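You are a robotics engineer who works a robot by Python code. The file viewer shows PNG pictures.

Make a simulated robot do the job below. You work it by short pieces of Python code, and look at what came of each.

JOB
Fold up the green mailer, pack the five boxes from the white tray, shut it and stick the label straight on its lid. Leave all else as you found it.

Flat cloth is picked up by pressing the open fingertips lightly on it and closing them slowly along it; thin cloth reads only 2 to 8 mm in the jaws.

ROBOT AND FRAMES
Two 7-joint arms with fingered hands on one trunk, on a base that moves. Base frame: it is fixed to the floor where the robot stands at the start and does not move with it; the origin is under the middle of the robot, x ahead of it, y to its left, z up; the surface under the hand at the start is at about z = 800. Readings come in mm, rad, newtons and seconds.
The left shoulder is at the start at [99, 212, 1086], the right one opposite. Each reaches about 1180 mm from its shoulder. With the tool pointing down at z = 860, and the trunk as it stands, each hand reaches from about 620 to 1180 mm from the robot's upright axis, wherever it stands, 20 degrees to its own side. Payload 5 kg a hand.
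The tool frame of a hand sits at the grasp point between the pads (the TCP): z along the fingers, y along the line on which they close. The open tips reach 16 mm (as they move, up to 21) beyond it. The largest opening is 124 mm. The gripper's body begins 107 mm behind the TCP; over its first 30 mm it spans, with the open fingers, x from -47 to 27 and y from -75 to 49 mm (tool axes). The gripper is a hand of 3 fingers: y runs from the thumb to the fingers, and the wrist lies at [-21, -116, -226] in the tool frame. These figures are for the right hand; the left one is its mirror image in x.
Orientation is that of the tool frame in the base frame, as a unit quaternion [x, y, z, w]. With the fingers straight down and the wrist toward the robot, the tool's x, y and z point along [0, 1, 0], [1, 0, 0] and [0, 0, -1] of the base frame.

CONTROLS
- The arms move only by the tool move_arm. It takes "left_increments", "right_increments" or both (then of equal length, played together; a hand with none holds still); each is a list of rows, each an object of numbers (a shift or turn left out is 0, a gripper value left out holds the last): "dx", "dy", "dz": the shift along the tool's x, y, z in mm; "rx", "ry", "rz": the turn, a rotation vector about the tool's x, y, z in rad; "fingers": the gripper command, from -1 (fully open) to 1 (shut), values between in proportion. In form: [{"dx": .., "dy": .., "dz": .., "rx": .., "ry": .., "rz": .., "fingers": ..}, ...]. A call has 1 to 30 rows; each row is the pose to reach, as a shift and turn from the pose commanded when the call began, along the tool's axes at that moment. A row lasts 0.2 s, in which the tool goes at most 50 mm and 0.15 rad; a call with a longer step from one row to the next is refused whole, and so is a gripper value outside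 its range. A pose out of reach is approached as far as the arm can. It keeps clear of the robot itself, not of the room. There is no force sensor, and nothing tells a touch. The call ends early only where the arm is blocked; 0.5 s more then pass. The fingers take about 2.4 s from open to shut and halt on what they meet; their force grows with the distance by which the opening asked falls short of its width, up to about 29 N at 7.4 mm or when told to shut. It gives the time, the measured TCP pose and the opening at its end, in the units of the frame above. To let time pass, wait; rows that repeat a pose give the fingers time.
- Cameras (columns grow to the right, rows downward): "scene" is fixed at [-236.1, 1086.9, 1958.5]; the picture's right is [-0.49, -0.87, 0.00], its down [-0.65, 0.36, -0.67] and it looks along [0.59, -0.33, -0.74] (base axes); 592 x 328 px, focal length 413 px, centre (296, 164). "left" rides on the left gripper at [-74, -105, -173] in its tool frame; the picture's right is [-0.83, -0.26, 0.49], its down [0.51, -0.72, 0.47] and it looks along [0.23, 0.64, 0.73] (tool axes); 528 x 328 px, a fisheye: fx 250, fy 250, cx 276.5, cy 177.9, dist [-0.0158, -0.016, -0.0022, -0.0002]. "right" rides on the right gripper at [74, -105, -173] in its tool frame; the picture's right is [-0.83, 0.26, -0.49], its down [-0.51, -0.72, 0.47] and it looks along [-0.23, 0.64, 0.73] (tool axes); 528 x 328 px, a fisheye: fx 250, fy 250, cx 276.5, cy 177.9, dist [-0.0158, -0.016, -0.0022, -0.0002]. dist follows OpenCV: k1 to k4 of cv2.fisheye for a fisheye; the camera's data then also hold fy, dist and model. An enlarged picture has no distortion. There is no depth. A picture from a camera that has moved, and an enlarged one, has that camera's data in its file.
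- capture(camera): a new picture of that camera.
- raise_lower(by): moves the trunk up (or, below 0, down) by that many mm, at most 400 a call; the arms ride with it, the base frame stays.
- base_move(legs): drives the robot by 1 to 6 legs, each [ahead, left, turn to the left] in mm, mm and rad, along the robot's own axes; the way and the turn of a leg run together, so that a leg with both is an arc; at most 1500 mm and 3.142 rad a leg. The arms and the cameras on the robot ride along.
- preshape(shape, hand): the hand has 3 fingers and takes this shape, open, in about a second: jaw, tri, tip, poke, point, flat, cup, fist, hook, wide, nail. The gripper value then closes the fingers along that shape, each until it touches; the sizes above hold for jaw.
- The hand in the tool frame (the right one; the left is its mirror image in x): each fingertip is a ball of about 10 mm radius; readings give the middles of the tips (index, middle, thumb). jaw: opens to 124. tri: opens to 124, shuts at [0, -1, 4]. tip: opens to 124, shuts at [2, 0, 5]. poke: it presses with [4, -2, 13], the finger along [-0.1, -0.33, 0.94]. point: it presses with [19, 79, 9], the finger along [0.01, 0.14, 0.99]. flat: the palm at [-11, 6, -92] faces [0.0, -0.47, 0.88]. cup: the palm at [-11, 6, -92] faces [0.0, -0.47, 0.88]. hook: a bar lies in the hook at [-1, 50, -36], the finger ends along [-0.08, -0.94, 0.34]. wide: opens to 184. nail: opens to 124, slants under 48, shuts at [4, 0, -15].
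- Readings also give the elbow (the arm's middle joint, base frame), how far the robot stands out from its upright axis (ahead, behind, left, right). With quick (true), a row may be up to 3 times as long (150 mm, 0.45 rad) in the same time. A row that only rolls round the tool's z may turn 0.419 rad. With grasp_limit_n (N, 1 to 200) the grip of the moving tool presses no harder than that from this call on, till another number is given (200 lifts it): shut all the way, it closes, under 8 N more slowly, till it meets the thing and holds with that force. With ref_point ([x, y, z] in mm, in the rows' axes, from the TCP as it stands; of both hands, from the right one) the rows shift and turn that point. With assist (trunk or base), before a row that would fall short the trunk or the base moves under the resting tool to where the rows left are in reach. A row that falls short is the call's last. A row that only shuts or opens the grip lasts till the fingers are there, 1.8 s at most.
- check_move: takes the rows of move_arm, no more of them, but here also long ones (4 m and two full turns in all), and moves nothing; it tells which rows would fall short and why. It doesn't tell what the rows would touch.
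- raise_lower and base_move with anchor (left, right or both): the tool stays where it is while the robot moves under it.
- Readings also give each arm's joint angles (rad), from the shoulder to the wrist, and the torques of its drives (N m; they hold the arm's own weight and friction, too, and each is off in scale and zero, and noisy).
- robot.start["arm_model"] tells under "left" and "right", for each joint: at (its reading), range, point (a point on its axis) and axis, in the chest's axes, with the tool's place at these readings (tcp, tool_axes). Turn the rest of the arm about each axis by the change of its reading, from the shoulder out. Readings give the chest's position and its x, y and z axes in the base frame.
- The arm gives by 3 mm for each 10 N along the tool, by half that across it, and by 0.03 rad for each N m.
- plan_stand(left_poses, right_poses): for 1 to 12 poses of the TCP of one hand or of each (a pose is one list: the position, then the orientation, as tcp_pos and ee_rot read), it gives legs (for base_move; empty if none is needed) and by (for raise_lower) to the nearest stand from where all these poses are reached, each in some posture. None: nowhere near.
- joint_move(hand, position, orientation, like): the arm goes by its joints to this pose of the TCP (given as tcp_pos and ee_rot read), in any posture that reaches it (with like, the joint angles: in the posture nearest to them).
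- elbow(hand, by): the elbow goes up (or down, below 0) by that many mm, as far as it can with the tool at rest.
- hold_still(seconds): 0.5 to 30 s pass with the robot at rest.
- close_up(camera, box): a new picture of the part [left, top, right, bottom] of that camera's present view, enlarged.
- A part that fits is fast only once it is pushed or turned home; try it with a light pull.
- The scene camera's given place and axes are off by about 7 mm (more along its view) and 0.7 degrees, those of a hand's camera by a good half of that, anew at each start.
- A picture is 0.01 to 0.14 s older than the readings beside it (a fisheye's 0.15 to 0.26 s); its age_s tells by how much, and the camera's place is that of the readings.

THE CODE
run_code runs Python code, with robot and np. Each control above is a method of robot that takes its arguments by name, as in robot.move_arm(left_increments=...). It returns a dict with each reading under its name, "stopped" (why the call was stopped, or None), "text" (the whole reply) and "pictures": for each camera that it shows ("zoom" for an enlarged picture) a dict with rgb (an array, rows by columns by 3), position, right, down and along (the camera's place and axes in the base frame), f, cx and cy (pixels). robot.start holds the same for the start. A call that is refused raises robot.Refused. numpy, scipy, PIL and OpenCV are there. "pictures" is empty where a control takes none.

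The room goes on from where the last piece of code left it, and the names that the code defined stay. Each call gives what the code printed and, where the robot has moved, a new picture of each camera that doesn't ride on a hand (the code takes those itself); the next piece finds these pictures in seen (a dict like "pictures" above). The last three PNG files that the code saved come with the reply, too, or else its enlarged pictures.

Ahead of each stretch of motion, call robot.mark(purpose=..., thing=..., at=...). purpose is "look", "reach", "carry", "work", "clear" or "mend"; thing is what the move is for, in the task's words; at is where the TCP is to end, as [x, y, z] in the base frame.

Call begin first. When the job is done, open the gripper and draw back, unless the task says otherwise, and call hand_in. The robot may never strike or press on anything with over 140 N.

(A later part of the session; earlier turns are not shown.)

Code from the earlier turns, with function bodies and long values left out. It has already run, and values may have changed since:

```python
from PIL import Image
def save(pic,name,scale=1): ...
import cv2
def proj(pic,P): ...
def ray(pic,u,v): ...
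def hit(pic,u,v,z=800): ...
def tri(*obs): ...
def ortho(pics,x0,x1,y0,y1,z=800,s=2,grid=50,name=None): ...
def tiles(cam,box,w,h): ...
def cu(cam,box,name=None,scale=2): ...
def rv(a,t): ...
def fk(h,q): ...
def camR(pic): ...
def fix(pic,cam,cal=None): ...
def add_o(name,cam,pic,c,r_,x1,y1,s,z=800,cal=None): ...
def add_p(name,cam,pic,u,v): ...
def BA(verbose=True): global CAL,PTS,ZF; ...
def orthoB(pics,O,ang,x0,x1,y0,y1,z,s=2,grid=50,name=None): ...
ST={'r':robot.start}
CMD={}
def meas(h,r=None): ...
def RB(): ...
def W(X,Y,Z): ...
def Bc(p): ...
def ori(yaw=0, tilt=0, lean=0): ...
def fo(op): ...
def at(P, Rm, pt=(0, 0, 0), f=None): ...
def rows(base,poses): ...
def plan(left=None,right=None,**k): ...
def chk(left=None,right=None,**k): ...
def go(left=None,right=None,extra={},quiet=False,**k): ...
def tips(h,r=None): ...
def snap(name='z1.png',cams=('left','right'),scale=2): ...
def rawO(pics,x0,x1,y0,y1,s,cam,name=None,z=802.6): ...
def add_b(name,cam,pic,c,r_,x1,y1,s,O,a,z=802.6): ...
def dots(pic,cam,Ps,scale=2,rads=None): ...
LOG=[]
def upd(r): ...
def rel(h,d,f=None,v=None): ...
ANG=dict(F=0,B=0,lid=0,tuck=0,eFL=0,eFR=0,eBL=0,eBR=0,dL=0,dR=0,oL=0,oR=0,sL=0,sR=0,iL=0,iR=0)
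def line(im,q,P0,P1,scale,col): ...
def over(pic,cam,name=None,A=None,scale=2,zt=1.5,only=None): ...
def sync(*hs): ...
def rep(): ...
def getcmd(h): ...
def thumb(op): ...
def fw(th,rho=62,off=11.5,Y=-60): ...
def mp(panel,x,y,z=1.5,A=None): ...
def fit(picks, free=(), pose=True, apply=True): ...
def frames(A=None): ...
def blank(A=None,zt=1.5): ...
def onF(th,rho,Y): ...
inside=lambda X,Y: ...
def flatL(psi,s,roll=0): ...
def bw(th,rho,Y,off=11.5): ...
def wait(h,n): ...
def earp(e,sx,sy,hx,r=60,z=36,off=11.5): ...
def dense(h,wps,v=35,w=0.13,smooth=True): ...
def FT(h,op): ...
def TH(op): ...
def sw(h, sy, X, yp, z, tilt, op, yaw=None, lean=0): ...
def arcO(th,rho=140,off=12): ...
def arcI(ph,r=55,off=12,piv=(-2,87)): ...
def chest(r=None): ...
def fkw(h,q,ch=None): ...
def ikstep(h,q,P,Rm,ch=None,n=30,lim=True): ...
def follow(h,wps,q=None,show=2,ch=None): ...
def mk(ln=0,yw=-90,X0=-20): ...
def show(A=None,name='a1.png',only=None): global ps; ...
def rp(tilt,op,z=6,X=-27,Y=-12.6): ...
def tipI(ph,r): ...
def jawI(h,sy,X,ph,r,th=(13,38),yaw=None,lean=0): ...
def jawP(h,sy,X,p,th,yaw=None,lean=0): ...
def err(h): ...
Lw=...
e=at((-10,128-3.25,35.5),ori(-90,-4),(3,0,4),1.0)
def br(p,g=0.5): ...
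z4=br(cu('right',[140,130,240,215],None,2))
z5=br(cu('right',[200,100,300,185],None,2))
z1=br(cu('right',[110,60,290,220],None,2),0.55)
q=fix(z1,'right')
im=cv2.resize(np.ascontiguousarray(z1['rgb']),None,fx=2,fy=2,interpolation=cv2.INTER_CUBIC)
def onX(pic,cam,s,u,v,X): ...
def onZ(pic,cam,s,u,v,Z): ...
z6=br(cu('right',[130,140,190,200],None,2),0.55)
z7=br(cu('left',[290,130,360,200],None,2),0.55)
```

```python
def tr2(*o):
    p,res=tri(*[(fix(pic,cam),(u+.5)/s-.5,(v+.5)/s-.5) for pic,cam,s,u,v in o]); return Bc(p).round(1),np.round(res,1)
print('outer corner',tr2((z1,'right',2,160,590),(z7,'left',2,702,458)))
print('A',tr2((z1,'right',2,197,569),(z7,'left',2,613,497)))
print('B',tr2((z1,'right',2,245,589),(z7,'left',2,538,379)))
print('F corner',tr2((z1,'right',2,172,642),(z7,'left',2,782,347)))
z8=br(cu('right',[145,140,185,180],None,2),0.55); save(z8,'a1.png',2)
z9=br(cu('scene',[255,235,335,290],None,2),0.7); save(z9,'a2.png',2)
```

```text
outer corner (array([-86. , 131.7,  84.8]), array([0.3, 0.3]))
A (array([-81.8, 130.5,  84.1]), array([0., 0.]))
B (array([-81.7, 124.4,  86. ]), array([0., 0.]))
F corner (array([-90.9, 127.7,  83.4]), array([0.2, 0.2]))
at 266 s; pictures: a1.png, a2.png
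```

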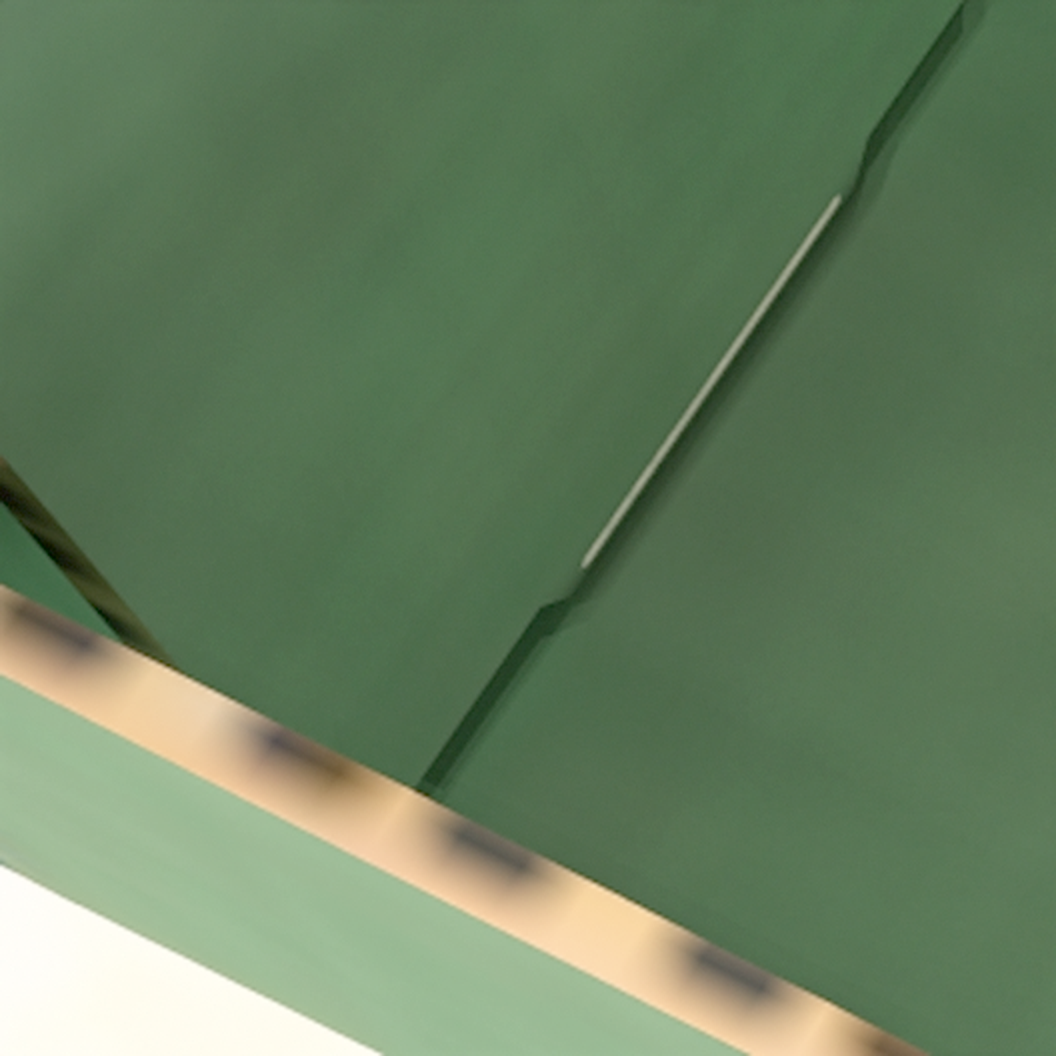

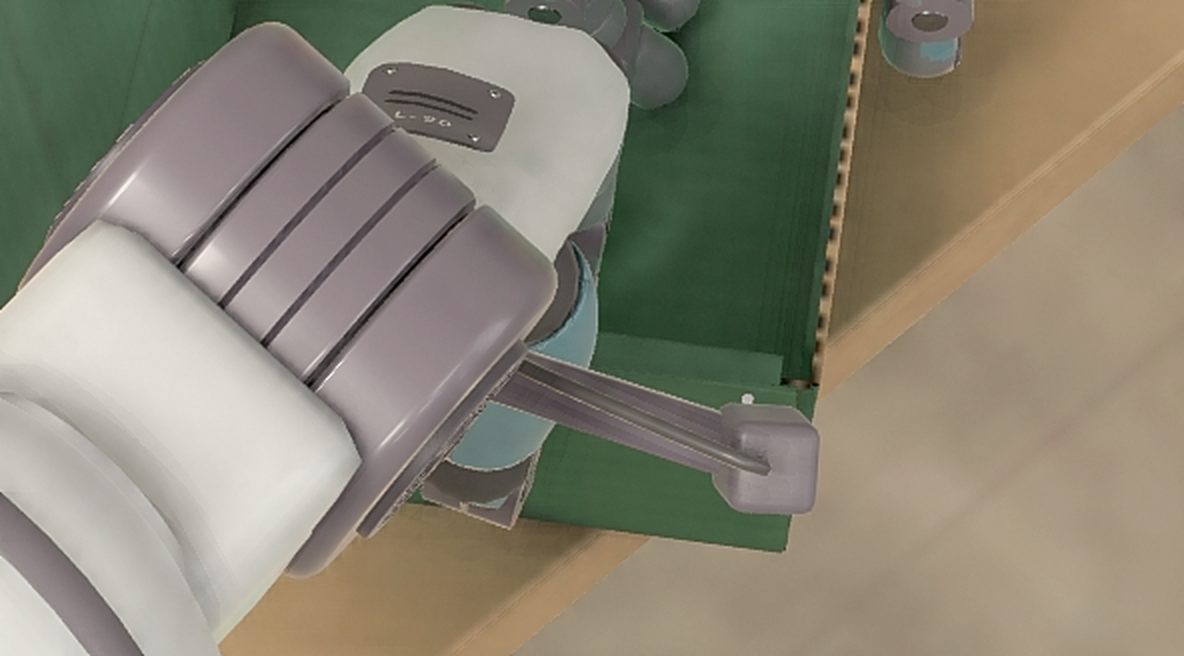

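```python
robot.mark(purpose='work',thing='left inner wall tabs of the green mailer',at=CMD['left'][0].tolist())
r=upd(robot.move_arm(left_increments=[{'fingers':1}]*5)); print(r['text'][:330])
z4=br(cu('right',[140,130,240,215],None,2)); save(z4,'a1.png',2)
print(tips('left').round(1))
```

```text
time_s: 267.8
left_tcp_pos: [296.2, 827.6, 842.9]
left_ee_rot: [0.895, 0.445, -0.017, -0.031]
left_opening: 11.9
left_shape: jaw
left_fingertips: [[-8.8, 11.7, 3.0], [15.5, 14.3, 2.6], [-0.8, -12.4, 2.3]]
left_joint angles: [1.906, 1.047, -1.791, 2.204, 0.988, -0.831, 0.588]
left_joint torques: [29.54, -0.37, 15.12, 1.86, -0.92,
[[-22.8 114.4  39.1]
 [  1.5 111.8  39.3]
 [-14.8 138.4  41.5]]
at 268 s; pictures: scene, a1.png
```

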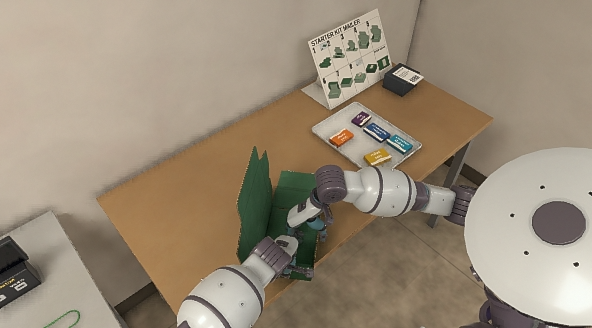

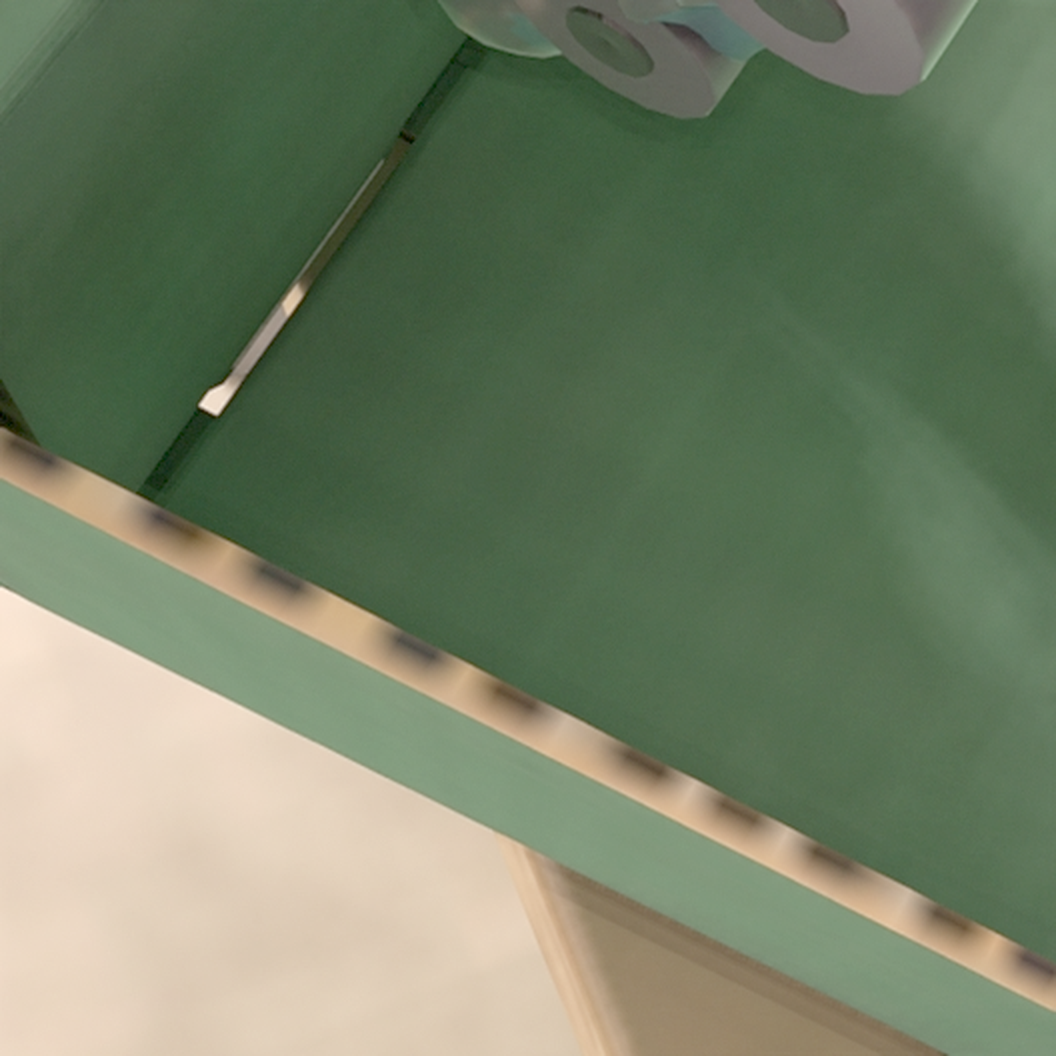

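```python
print(r['text']); print([ (l['time_s'],k,v) for l in LOG for k,v in l.items() if 'click' in str(v).lower() or 'click' in k])
z8=br(cu('right',[140,135,190,180],None,2),0.55); save(z8,'a1.png',2)
z1=br(cu('right',[110,60,290,220],None,2),0.55); save(z1,'a2.png',2)
z7=br(cu('left',[290,130,360,200],None,2),0.55); save(z7,'a3.png',2)
```

```text
time_s: 267.8
left_tcp_pos: [296.2, 827.6, 842.9]
left_ee_rot: [0.895, 0.445, -0.017, -0.031]
left_opening: 11.9
left_shape: jaw
left_fingertips: [[-8.8, 11.7, 3.0], [15.5, 14.3, 2.6], [-0.8, -12.4, 2.3]]
left_joint angles: [1.906, 1.047, -1.791, 2.204, 0.988, -0.831, 0.588]
left_joint torques: [29.54, -0.37, 15.12, 1.86, -0.92, 1.17, -0.26]
left_elbow: [-0.4, 1266.6, 1185.6]
right_tcp_pos: [368.8, 704.0, 828.1]
right_ee_rot: [0.324, 0.935, -0.137, -0.049]
right_opening: 54.2
right_shape: jaw
right_fingertips: [[8.9, 36.9, 3.7], [-16.6, 36.3, 3.9], [-1.0, -36.9, 2.7]]
right_joint angles: [1.286, 0.463, -0.951, 1.888, 0.859, -1.592, 0.286]
right_joint torques: [25.77, 0.24, 6.66, 0.88, 0.06, -0.45, 0.76]
right_elbow: [183.5, 276.7, 939.8]
left joints allow a turn about the tool's z of: [2.967, -1.571]
trunk travel left (down, up): [-427.0, 137.0]
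robot x, y, heading: [-263.9, 622.9, 0.112]
stands out: [722.0, 262.0, 690.0, 488.0]
chest position: [-213.7, 631.1, 1240.7]
chest axes: [[0.8806, 0.1009, -0.4631], [-0.1138, 0.9935, 0.0], [0.4601, 0.0527, 0.8863]]
[]
at 268 s; pictures: a1.png, a2.png, a3.png
```

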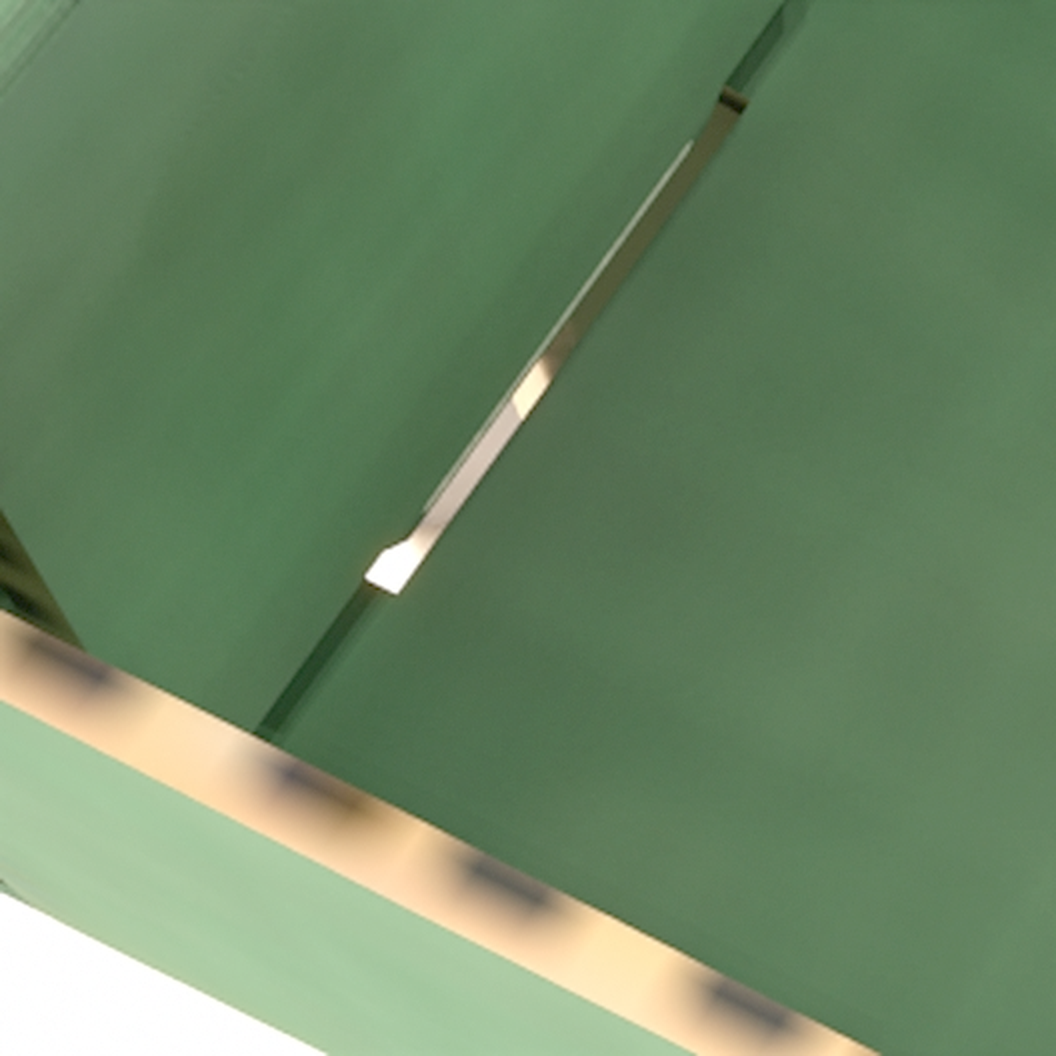

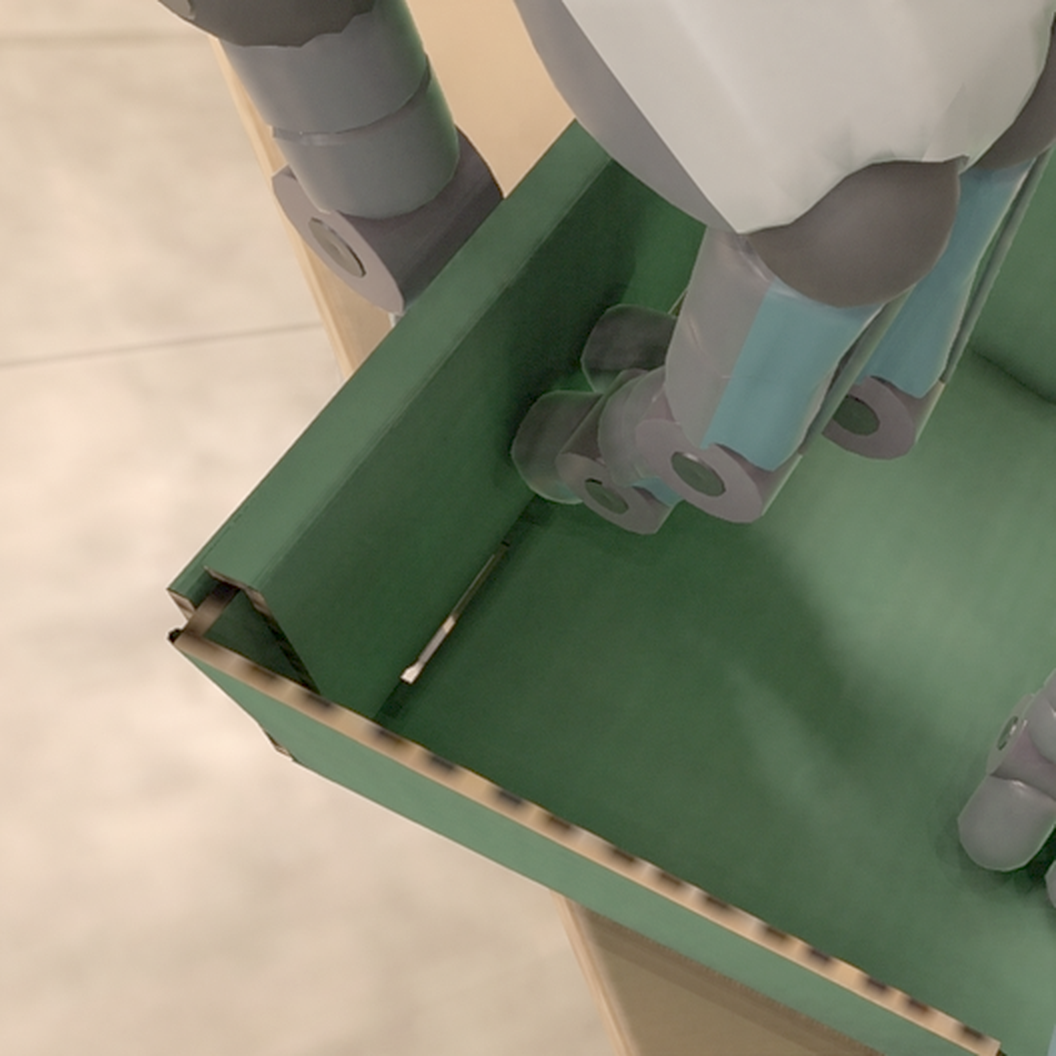

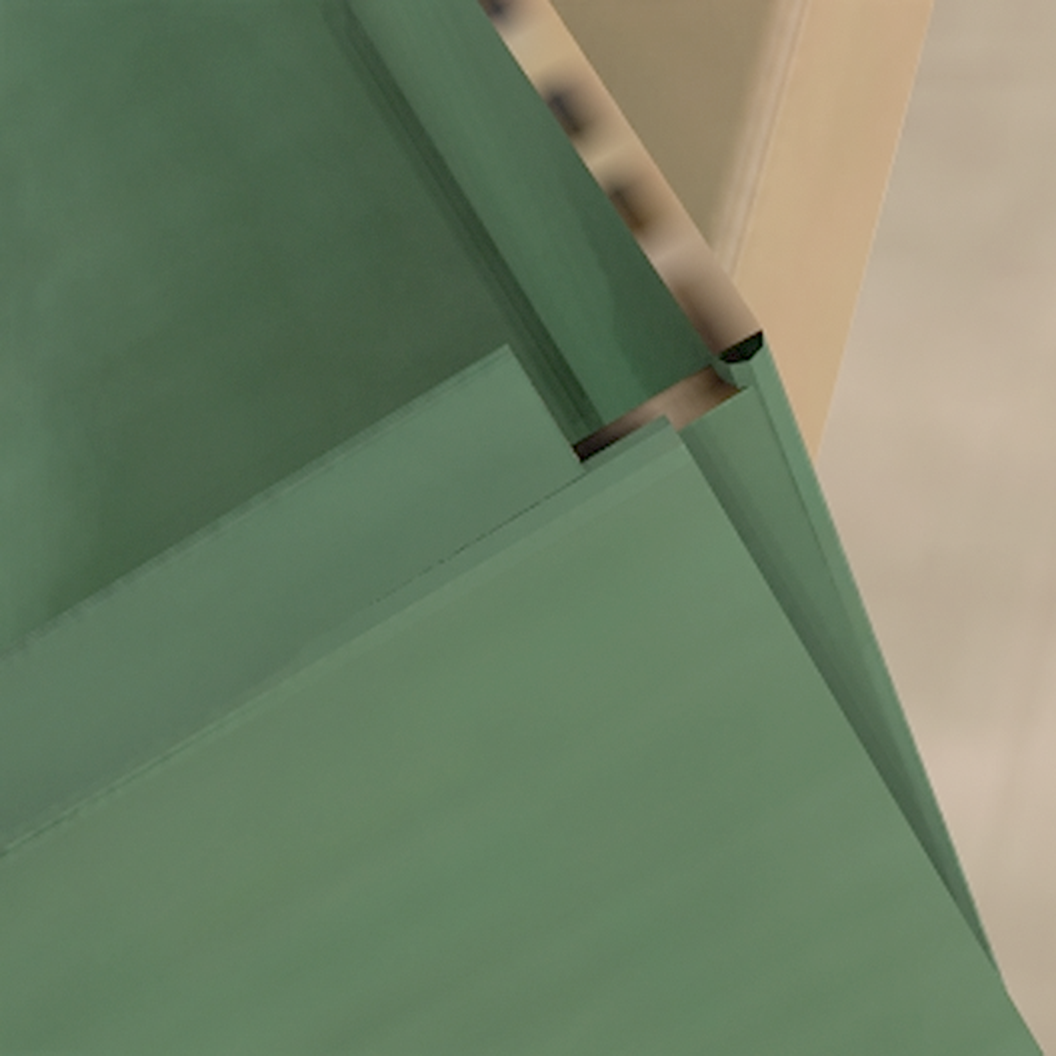

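```python
sync(); print(inside(-12,125),Bc(CMD['left'][0]))
pth=Bc(CMD['left'][0]+CMD['left'][1]@np.array([0,-5,3.]))
Lw=[at(pth+[0,0,-9],ori(-90,-12),(0,-5,3))+(2.5,)]
r=chk(left=Lw)
robot.mark(purpose='work',thing='left inner wall tabs of the green mailer',at=Lw[-1][0].tolist())
r=go(left=Lw); print(r['text'][:260]); print([k for k in r if k not in LOG[0]])
z8=br(cu('right',[140,135,190,180],None,2),0.55); save(z8,'a1.png',2)
z1=br(cu('right',[110,60,290,220],None,2),0.55); save(z1,'a2.png',2)
```

```text
21.86736402687119 [-12.  123.9  39.9]
4 rows: every row is in reach
left fingertips at the last pose, as now bent (base frame): [[303.0, 814.0, 825.0], [318.0, 833.0, 825.0], [289.0, 834.0, 831.0]]
t 269.1
left B [-14.8 123.9  40.4] err [-2.2  0.1 10.1] [-0.5  0.2 -0.1] open 12.2 q [1.94, 0.98, -1.8, 2.15, 1.12, -0.94, 0.54] elb [162. 594. 394.]
right B [-68.9  -6.6  29.8] err [1.6 0.5 9.8] [ 0.1 -1.7 -0.4] open 54.2 q [1.29, 0.46, -0.95, 1.89, 0.86, -1.59, 0.29] elb [-521. -117.  140.]
drift {'left': array([-0.6,  0.2,  0.1]), 'right': array([ 0.1, -0.5,  0.2])}
time_s: 269.1
left_tcp_pos: [297.3, 825.8, 840.4]
left_ee_rot: [0.891, 0.442, -0.046, -0.089]
left_opening: 12.2
left_shape: jaw
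left_fingertips: [[-7.9, 11.2, 3.1], [15.0, 12.6, 1.6], [-0.4, -12.5, 2.0]]
left_joint angles: [1.944, 0.976, -1.799, 2.149, 1.117,
["left joints allow a turn about the tool's z of", 'pictures']
at 269 s; pictures: scene, a1.png, a2.png
```

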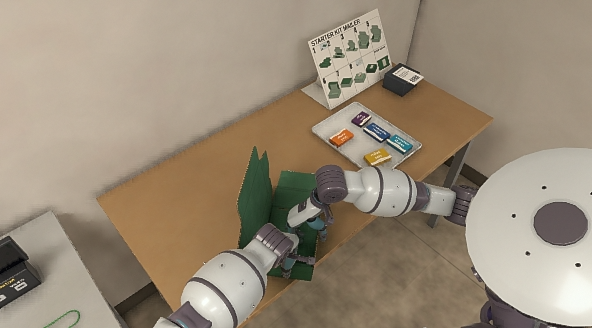

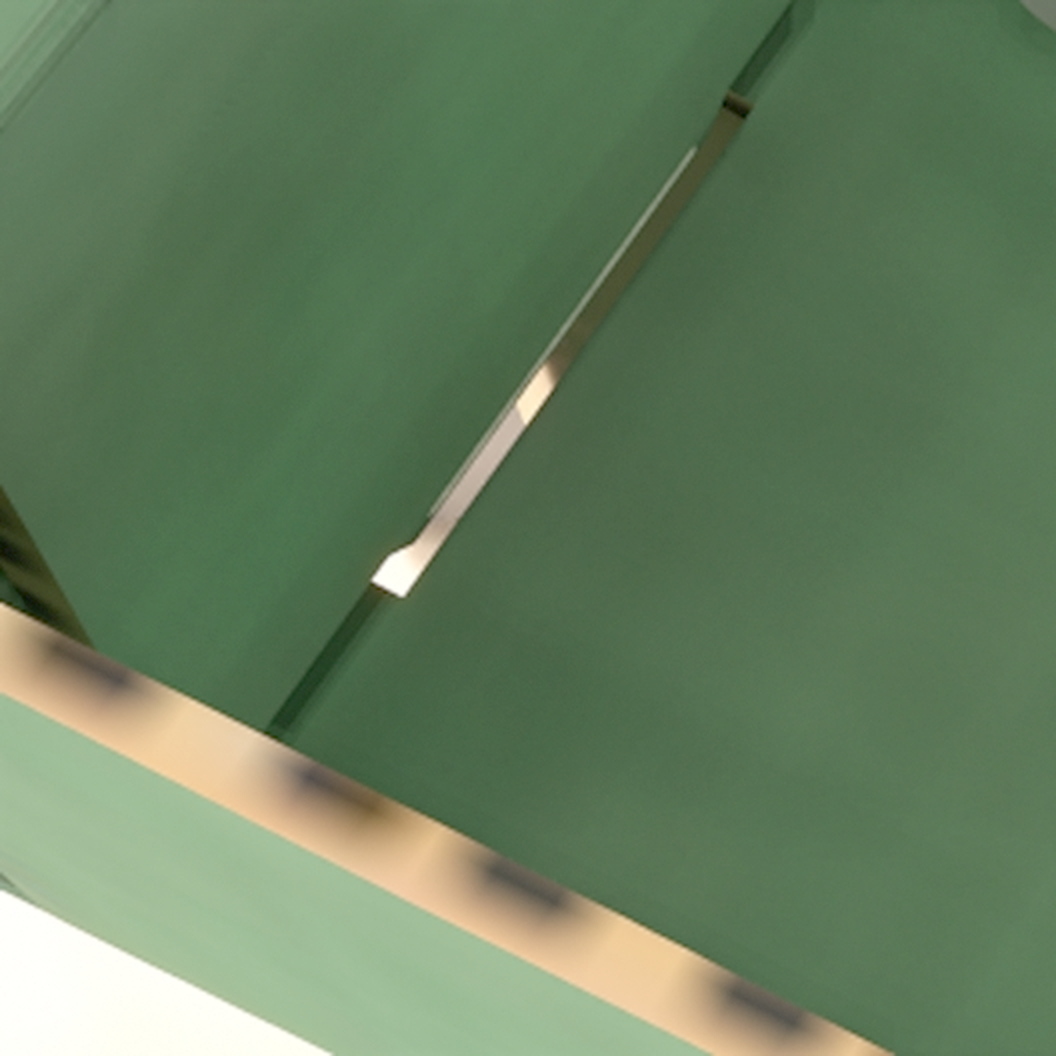

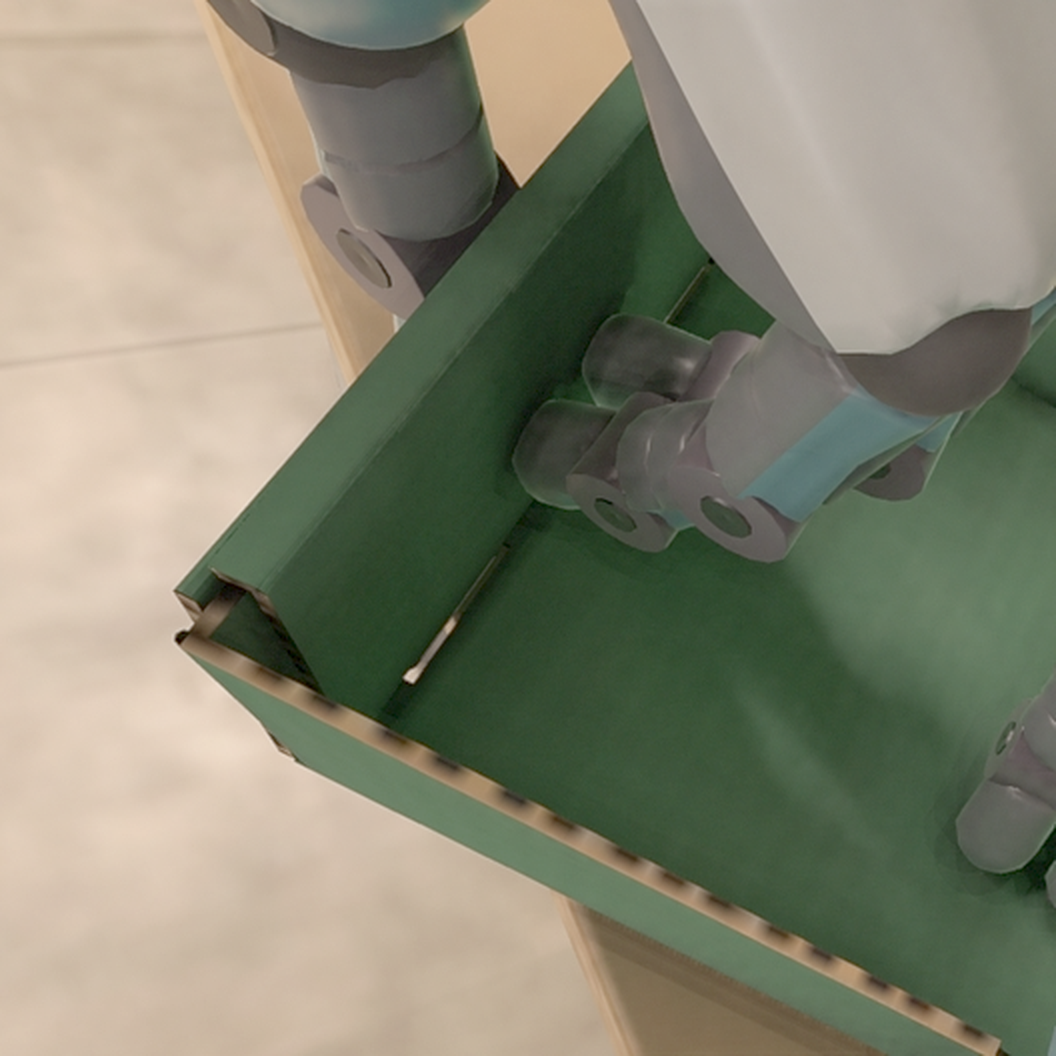

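```python
zr=br(cu('right',[125,135,165,175],None,2),0.55); save(zr,'a1.png',2)
zl=br(cu('left',[280,150,370,240],None,2),0.55); save(zl,'a2.png',2)
zb=br(cu('right',[210,80,250,120],None,2),0.5); save(zb,'a3.png',2)
```

```text
at 269 s; pictures: a1.png, a2.png, a3.png
```

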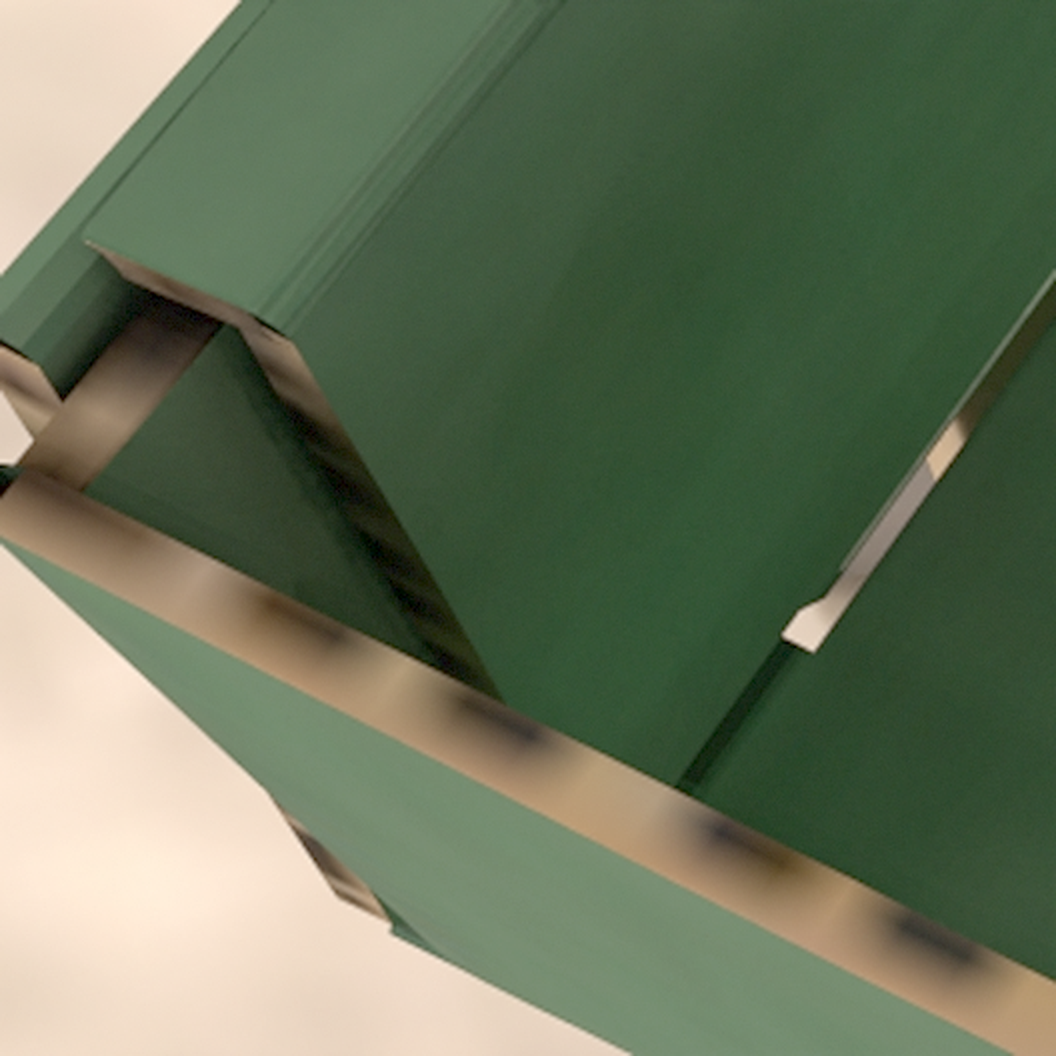

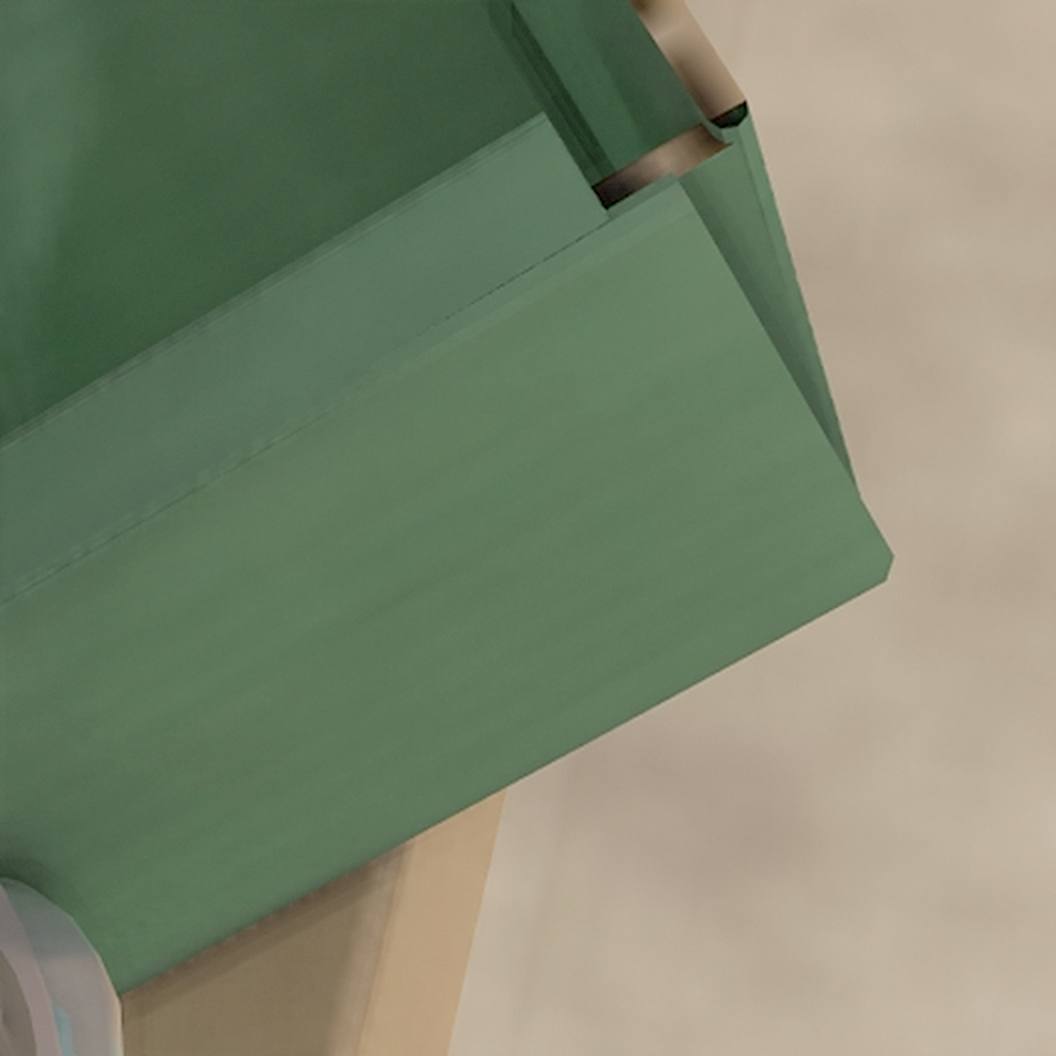

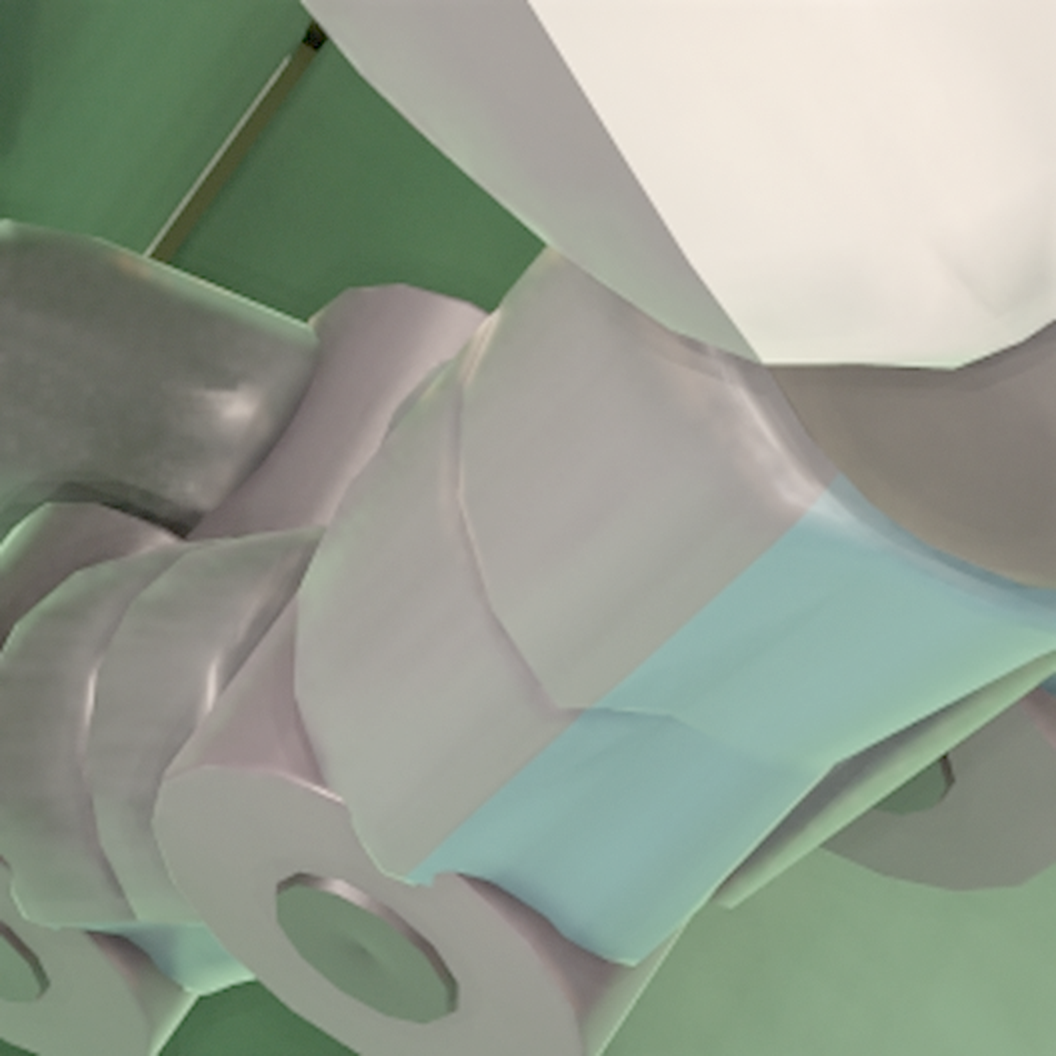

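```python
print('A',tr2((zr,'right',2,88,243),(zl,'left',2,610,216)))
print('B',tr2((zr,'right',2,258,316),(zl,'left',2,543,114)))
print('outer wall top inner corner',tr2((zr,'right',2,38,364),(zl,'left',2,672,176)))
print('ear root',tr2((zr,'right',2,88,488),(zl,'left',2,706,122)))
print('slot front near corner',onZ(zr,'right',2,815,653,3),'slot edge at wall',onZ(zr,'right',2,781,636,3))
print('base corner',tr2((zr,'right',2,339,898),(zl,'left',2,892,556)))
print(Bc(fix(zr,'right')['position']),Bc(fix(zl,'left')['position']))
print('tab tip',onZ(zr,'right',2,826,597,3),'tab root',onZ(zr,'right',2,797,610,3),'wall edge',onZ(zr,'right',2,678,785,3),'band',onZ(zr,'right',2,693,793,3))
```

```text
A (array([-83.1, 127.3,  86.3]), array([0., 0.]))
B (array([-83. , 121.1,  88.6]), array([0.1, 0.1]))
outer wall top inner corner (array([-87. , 126.6,  85. ]), array([0.1, 0.1]))
ear root (array([-89.8, 123.8,  83.1]), array([0.2, 0.2]))
slot front near corner [-63.3 120.2   3. ] slot edge at wall [-63.4 122.1   3. ]
base corner (array([-87. , 129.4,  11. ]), array([0.3, 0.3]))
[-119.7   69.4  232.7] [-85.5 191.  224. ]
tab tip [-60.3 121.4   3. ] tab root [-61.7 122.2   3. ] wall edge [-73.1 121.8   3. ] band [-73.1 121.    3. ]
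at 269 s; pictures: none, as the robot has not moved
```

```python
pth=Bc(CMD['left'][0]+CMD['left'][1]@np.array([0,-5,3.]))
Lw=[at(pth+[0,0,-11],ori(-90,-16),(0,-5,3))+(2.5,)]
r=chk(left=Lw)
robot.mark(purpose='work',thing='left inner wall tabs of the green mailer',at=Lw[-1][0].tolist())
r=go(left=Lw); print(r['text'][:260]); print([k for k in r if k not in LOG[0]])
zr=br(cu('right',[125,135,165,175],None,2),0.55); save(zr,'a1.png',2)
zl=br(cu('left',[280,170,370,260],None,2),0.55); save(zl,'a2.png',2)
print(tips('left').round(1))
```

```text
5 rows: every row is in reach
left fingertips at the last pose, as now bent (base frame): [[302.0, 815.0, 813.0], [317.0, 833.0, 814.0], [289.0, 835.0, 821.0]]
t 270.5
left B [-14.3 119.6  35.4] err [-2.  -3.4 16.1] [-0.5 -0.   0.2] open 12.3 q [1.95, 0.93, -1.8, 2.11, 1.16, -1.0, 0.53] elb [167. 570. 390.]
right B [-69.   -6.   29.7] err [1.3 1.1 9.5] [-0.1 -1.7 -0.4] open 54.0 q [1.29, 0.46, -0.95, 1.89, 0.86, -1.59, 0.29] elb [-521. -117.  140.]
drift {'left': array([ 0.3, -0.7,  0.4]), 'right': array([ 0.3, -0.1,  0.2])}
time_s: 270.5
left_tcp_pos: [301.0, 823.6, 835.4]
left_ee_rot: [0.887, 0.443, -0.06, -0.121]
left_opening: 12.3
left_shape: jaw
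left_fingertips: [[-8.1, 6.5, 1.4], [15.2, 8.0, 0.1], [0.3, -17.2, 3.2]]
left_joint angles: [1.951, 0.929, -1.805, 2.11, 1.164, -1.0
["left joints allow a turn about the tool's z of", 'pictures']
[[-22.4 113.7  32.3]
 [  0.9 112.   33.2]
 [-14.1 137.1  36.9]]
at 270 s; pictures: scene, a1.png, a2.png
```

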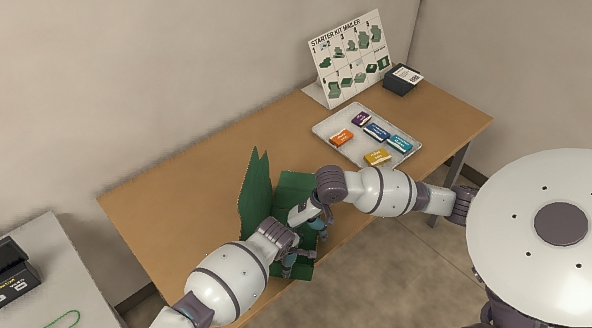

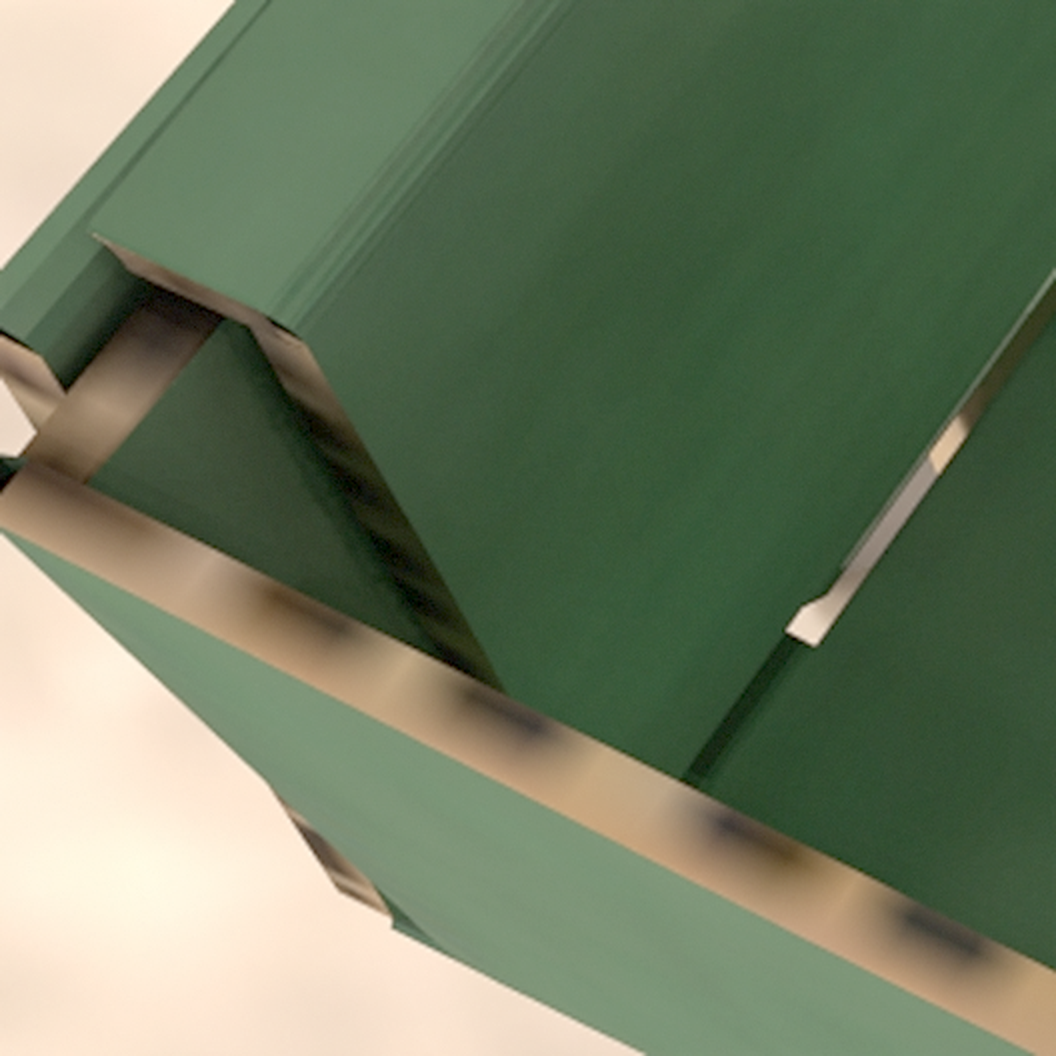

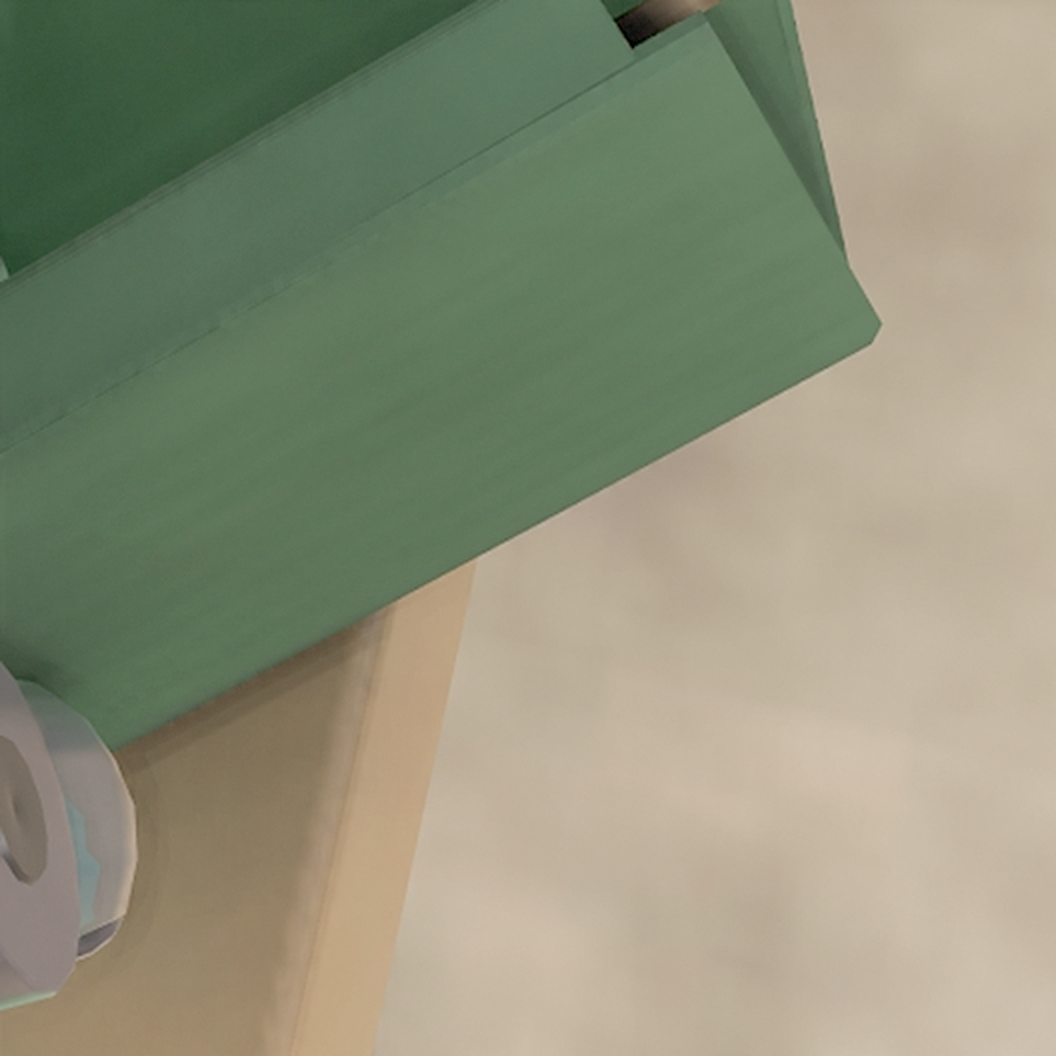

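```python
zl=br(cu('left',[305,155,355,205],None,2),0.55); save(zl,'a2.png',2)
zt=br(cu('right',[148,143,178,173],None,2),0.4); save(zt,'a1.png',2)
```

```text
at 270 s; pictures: a2.png, a1.png
```

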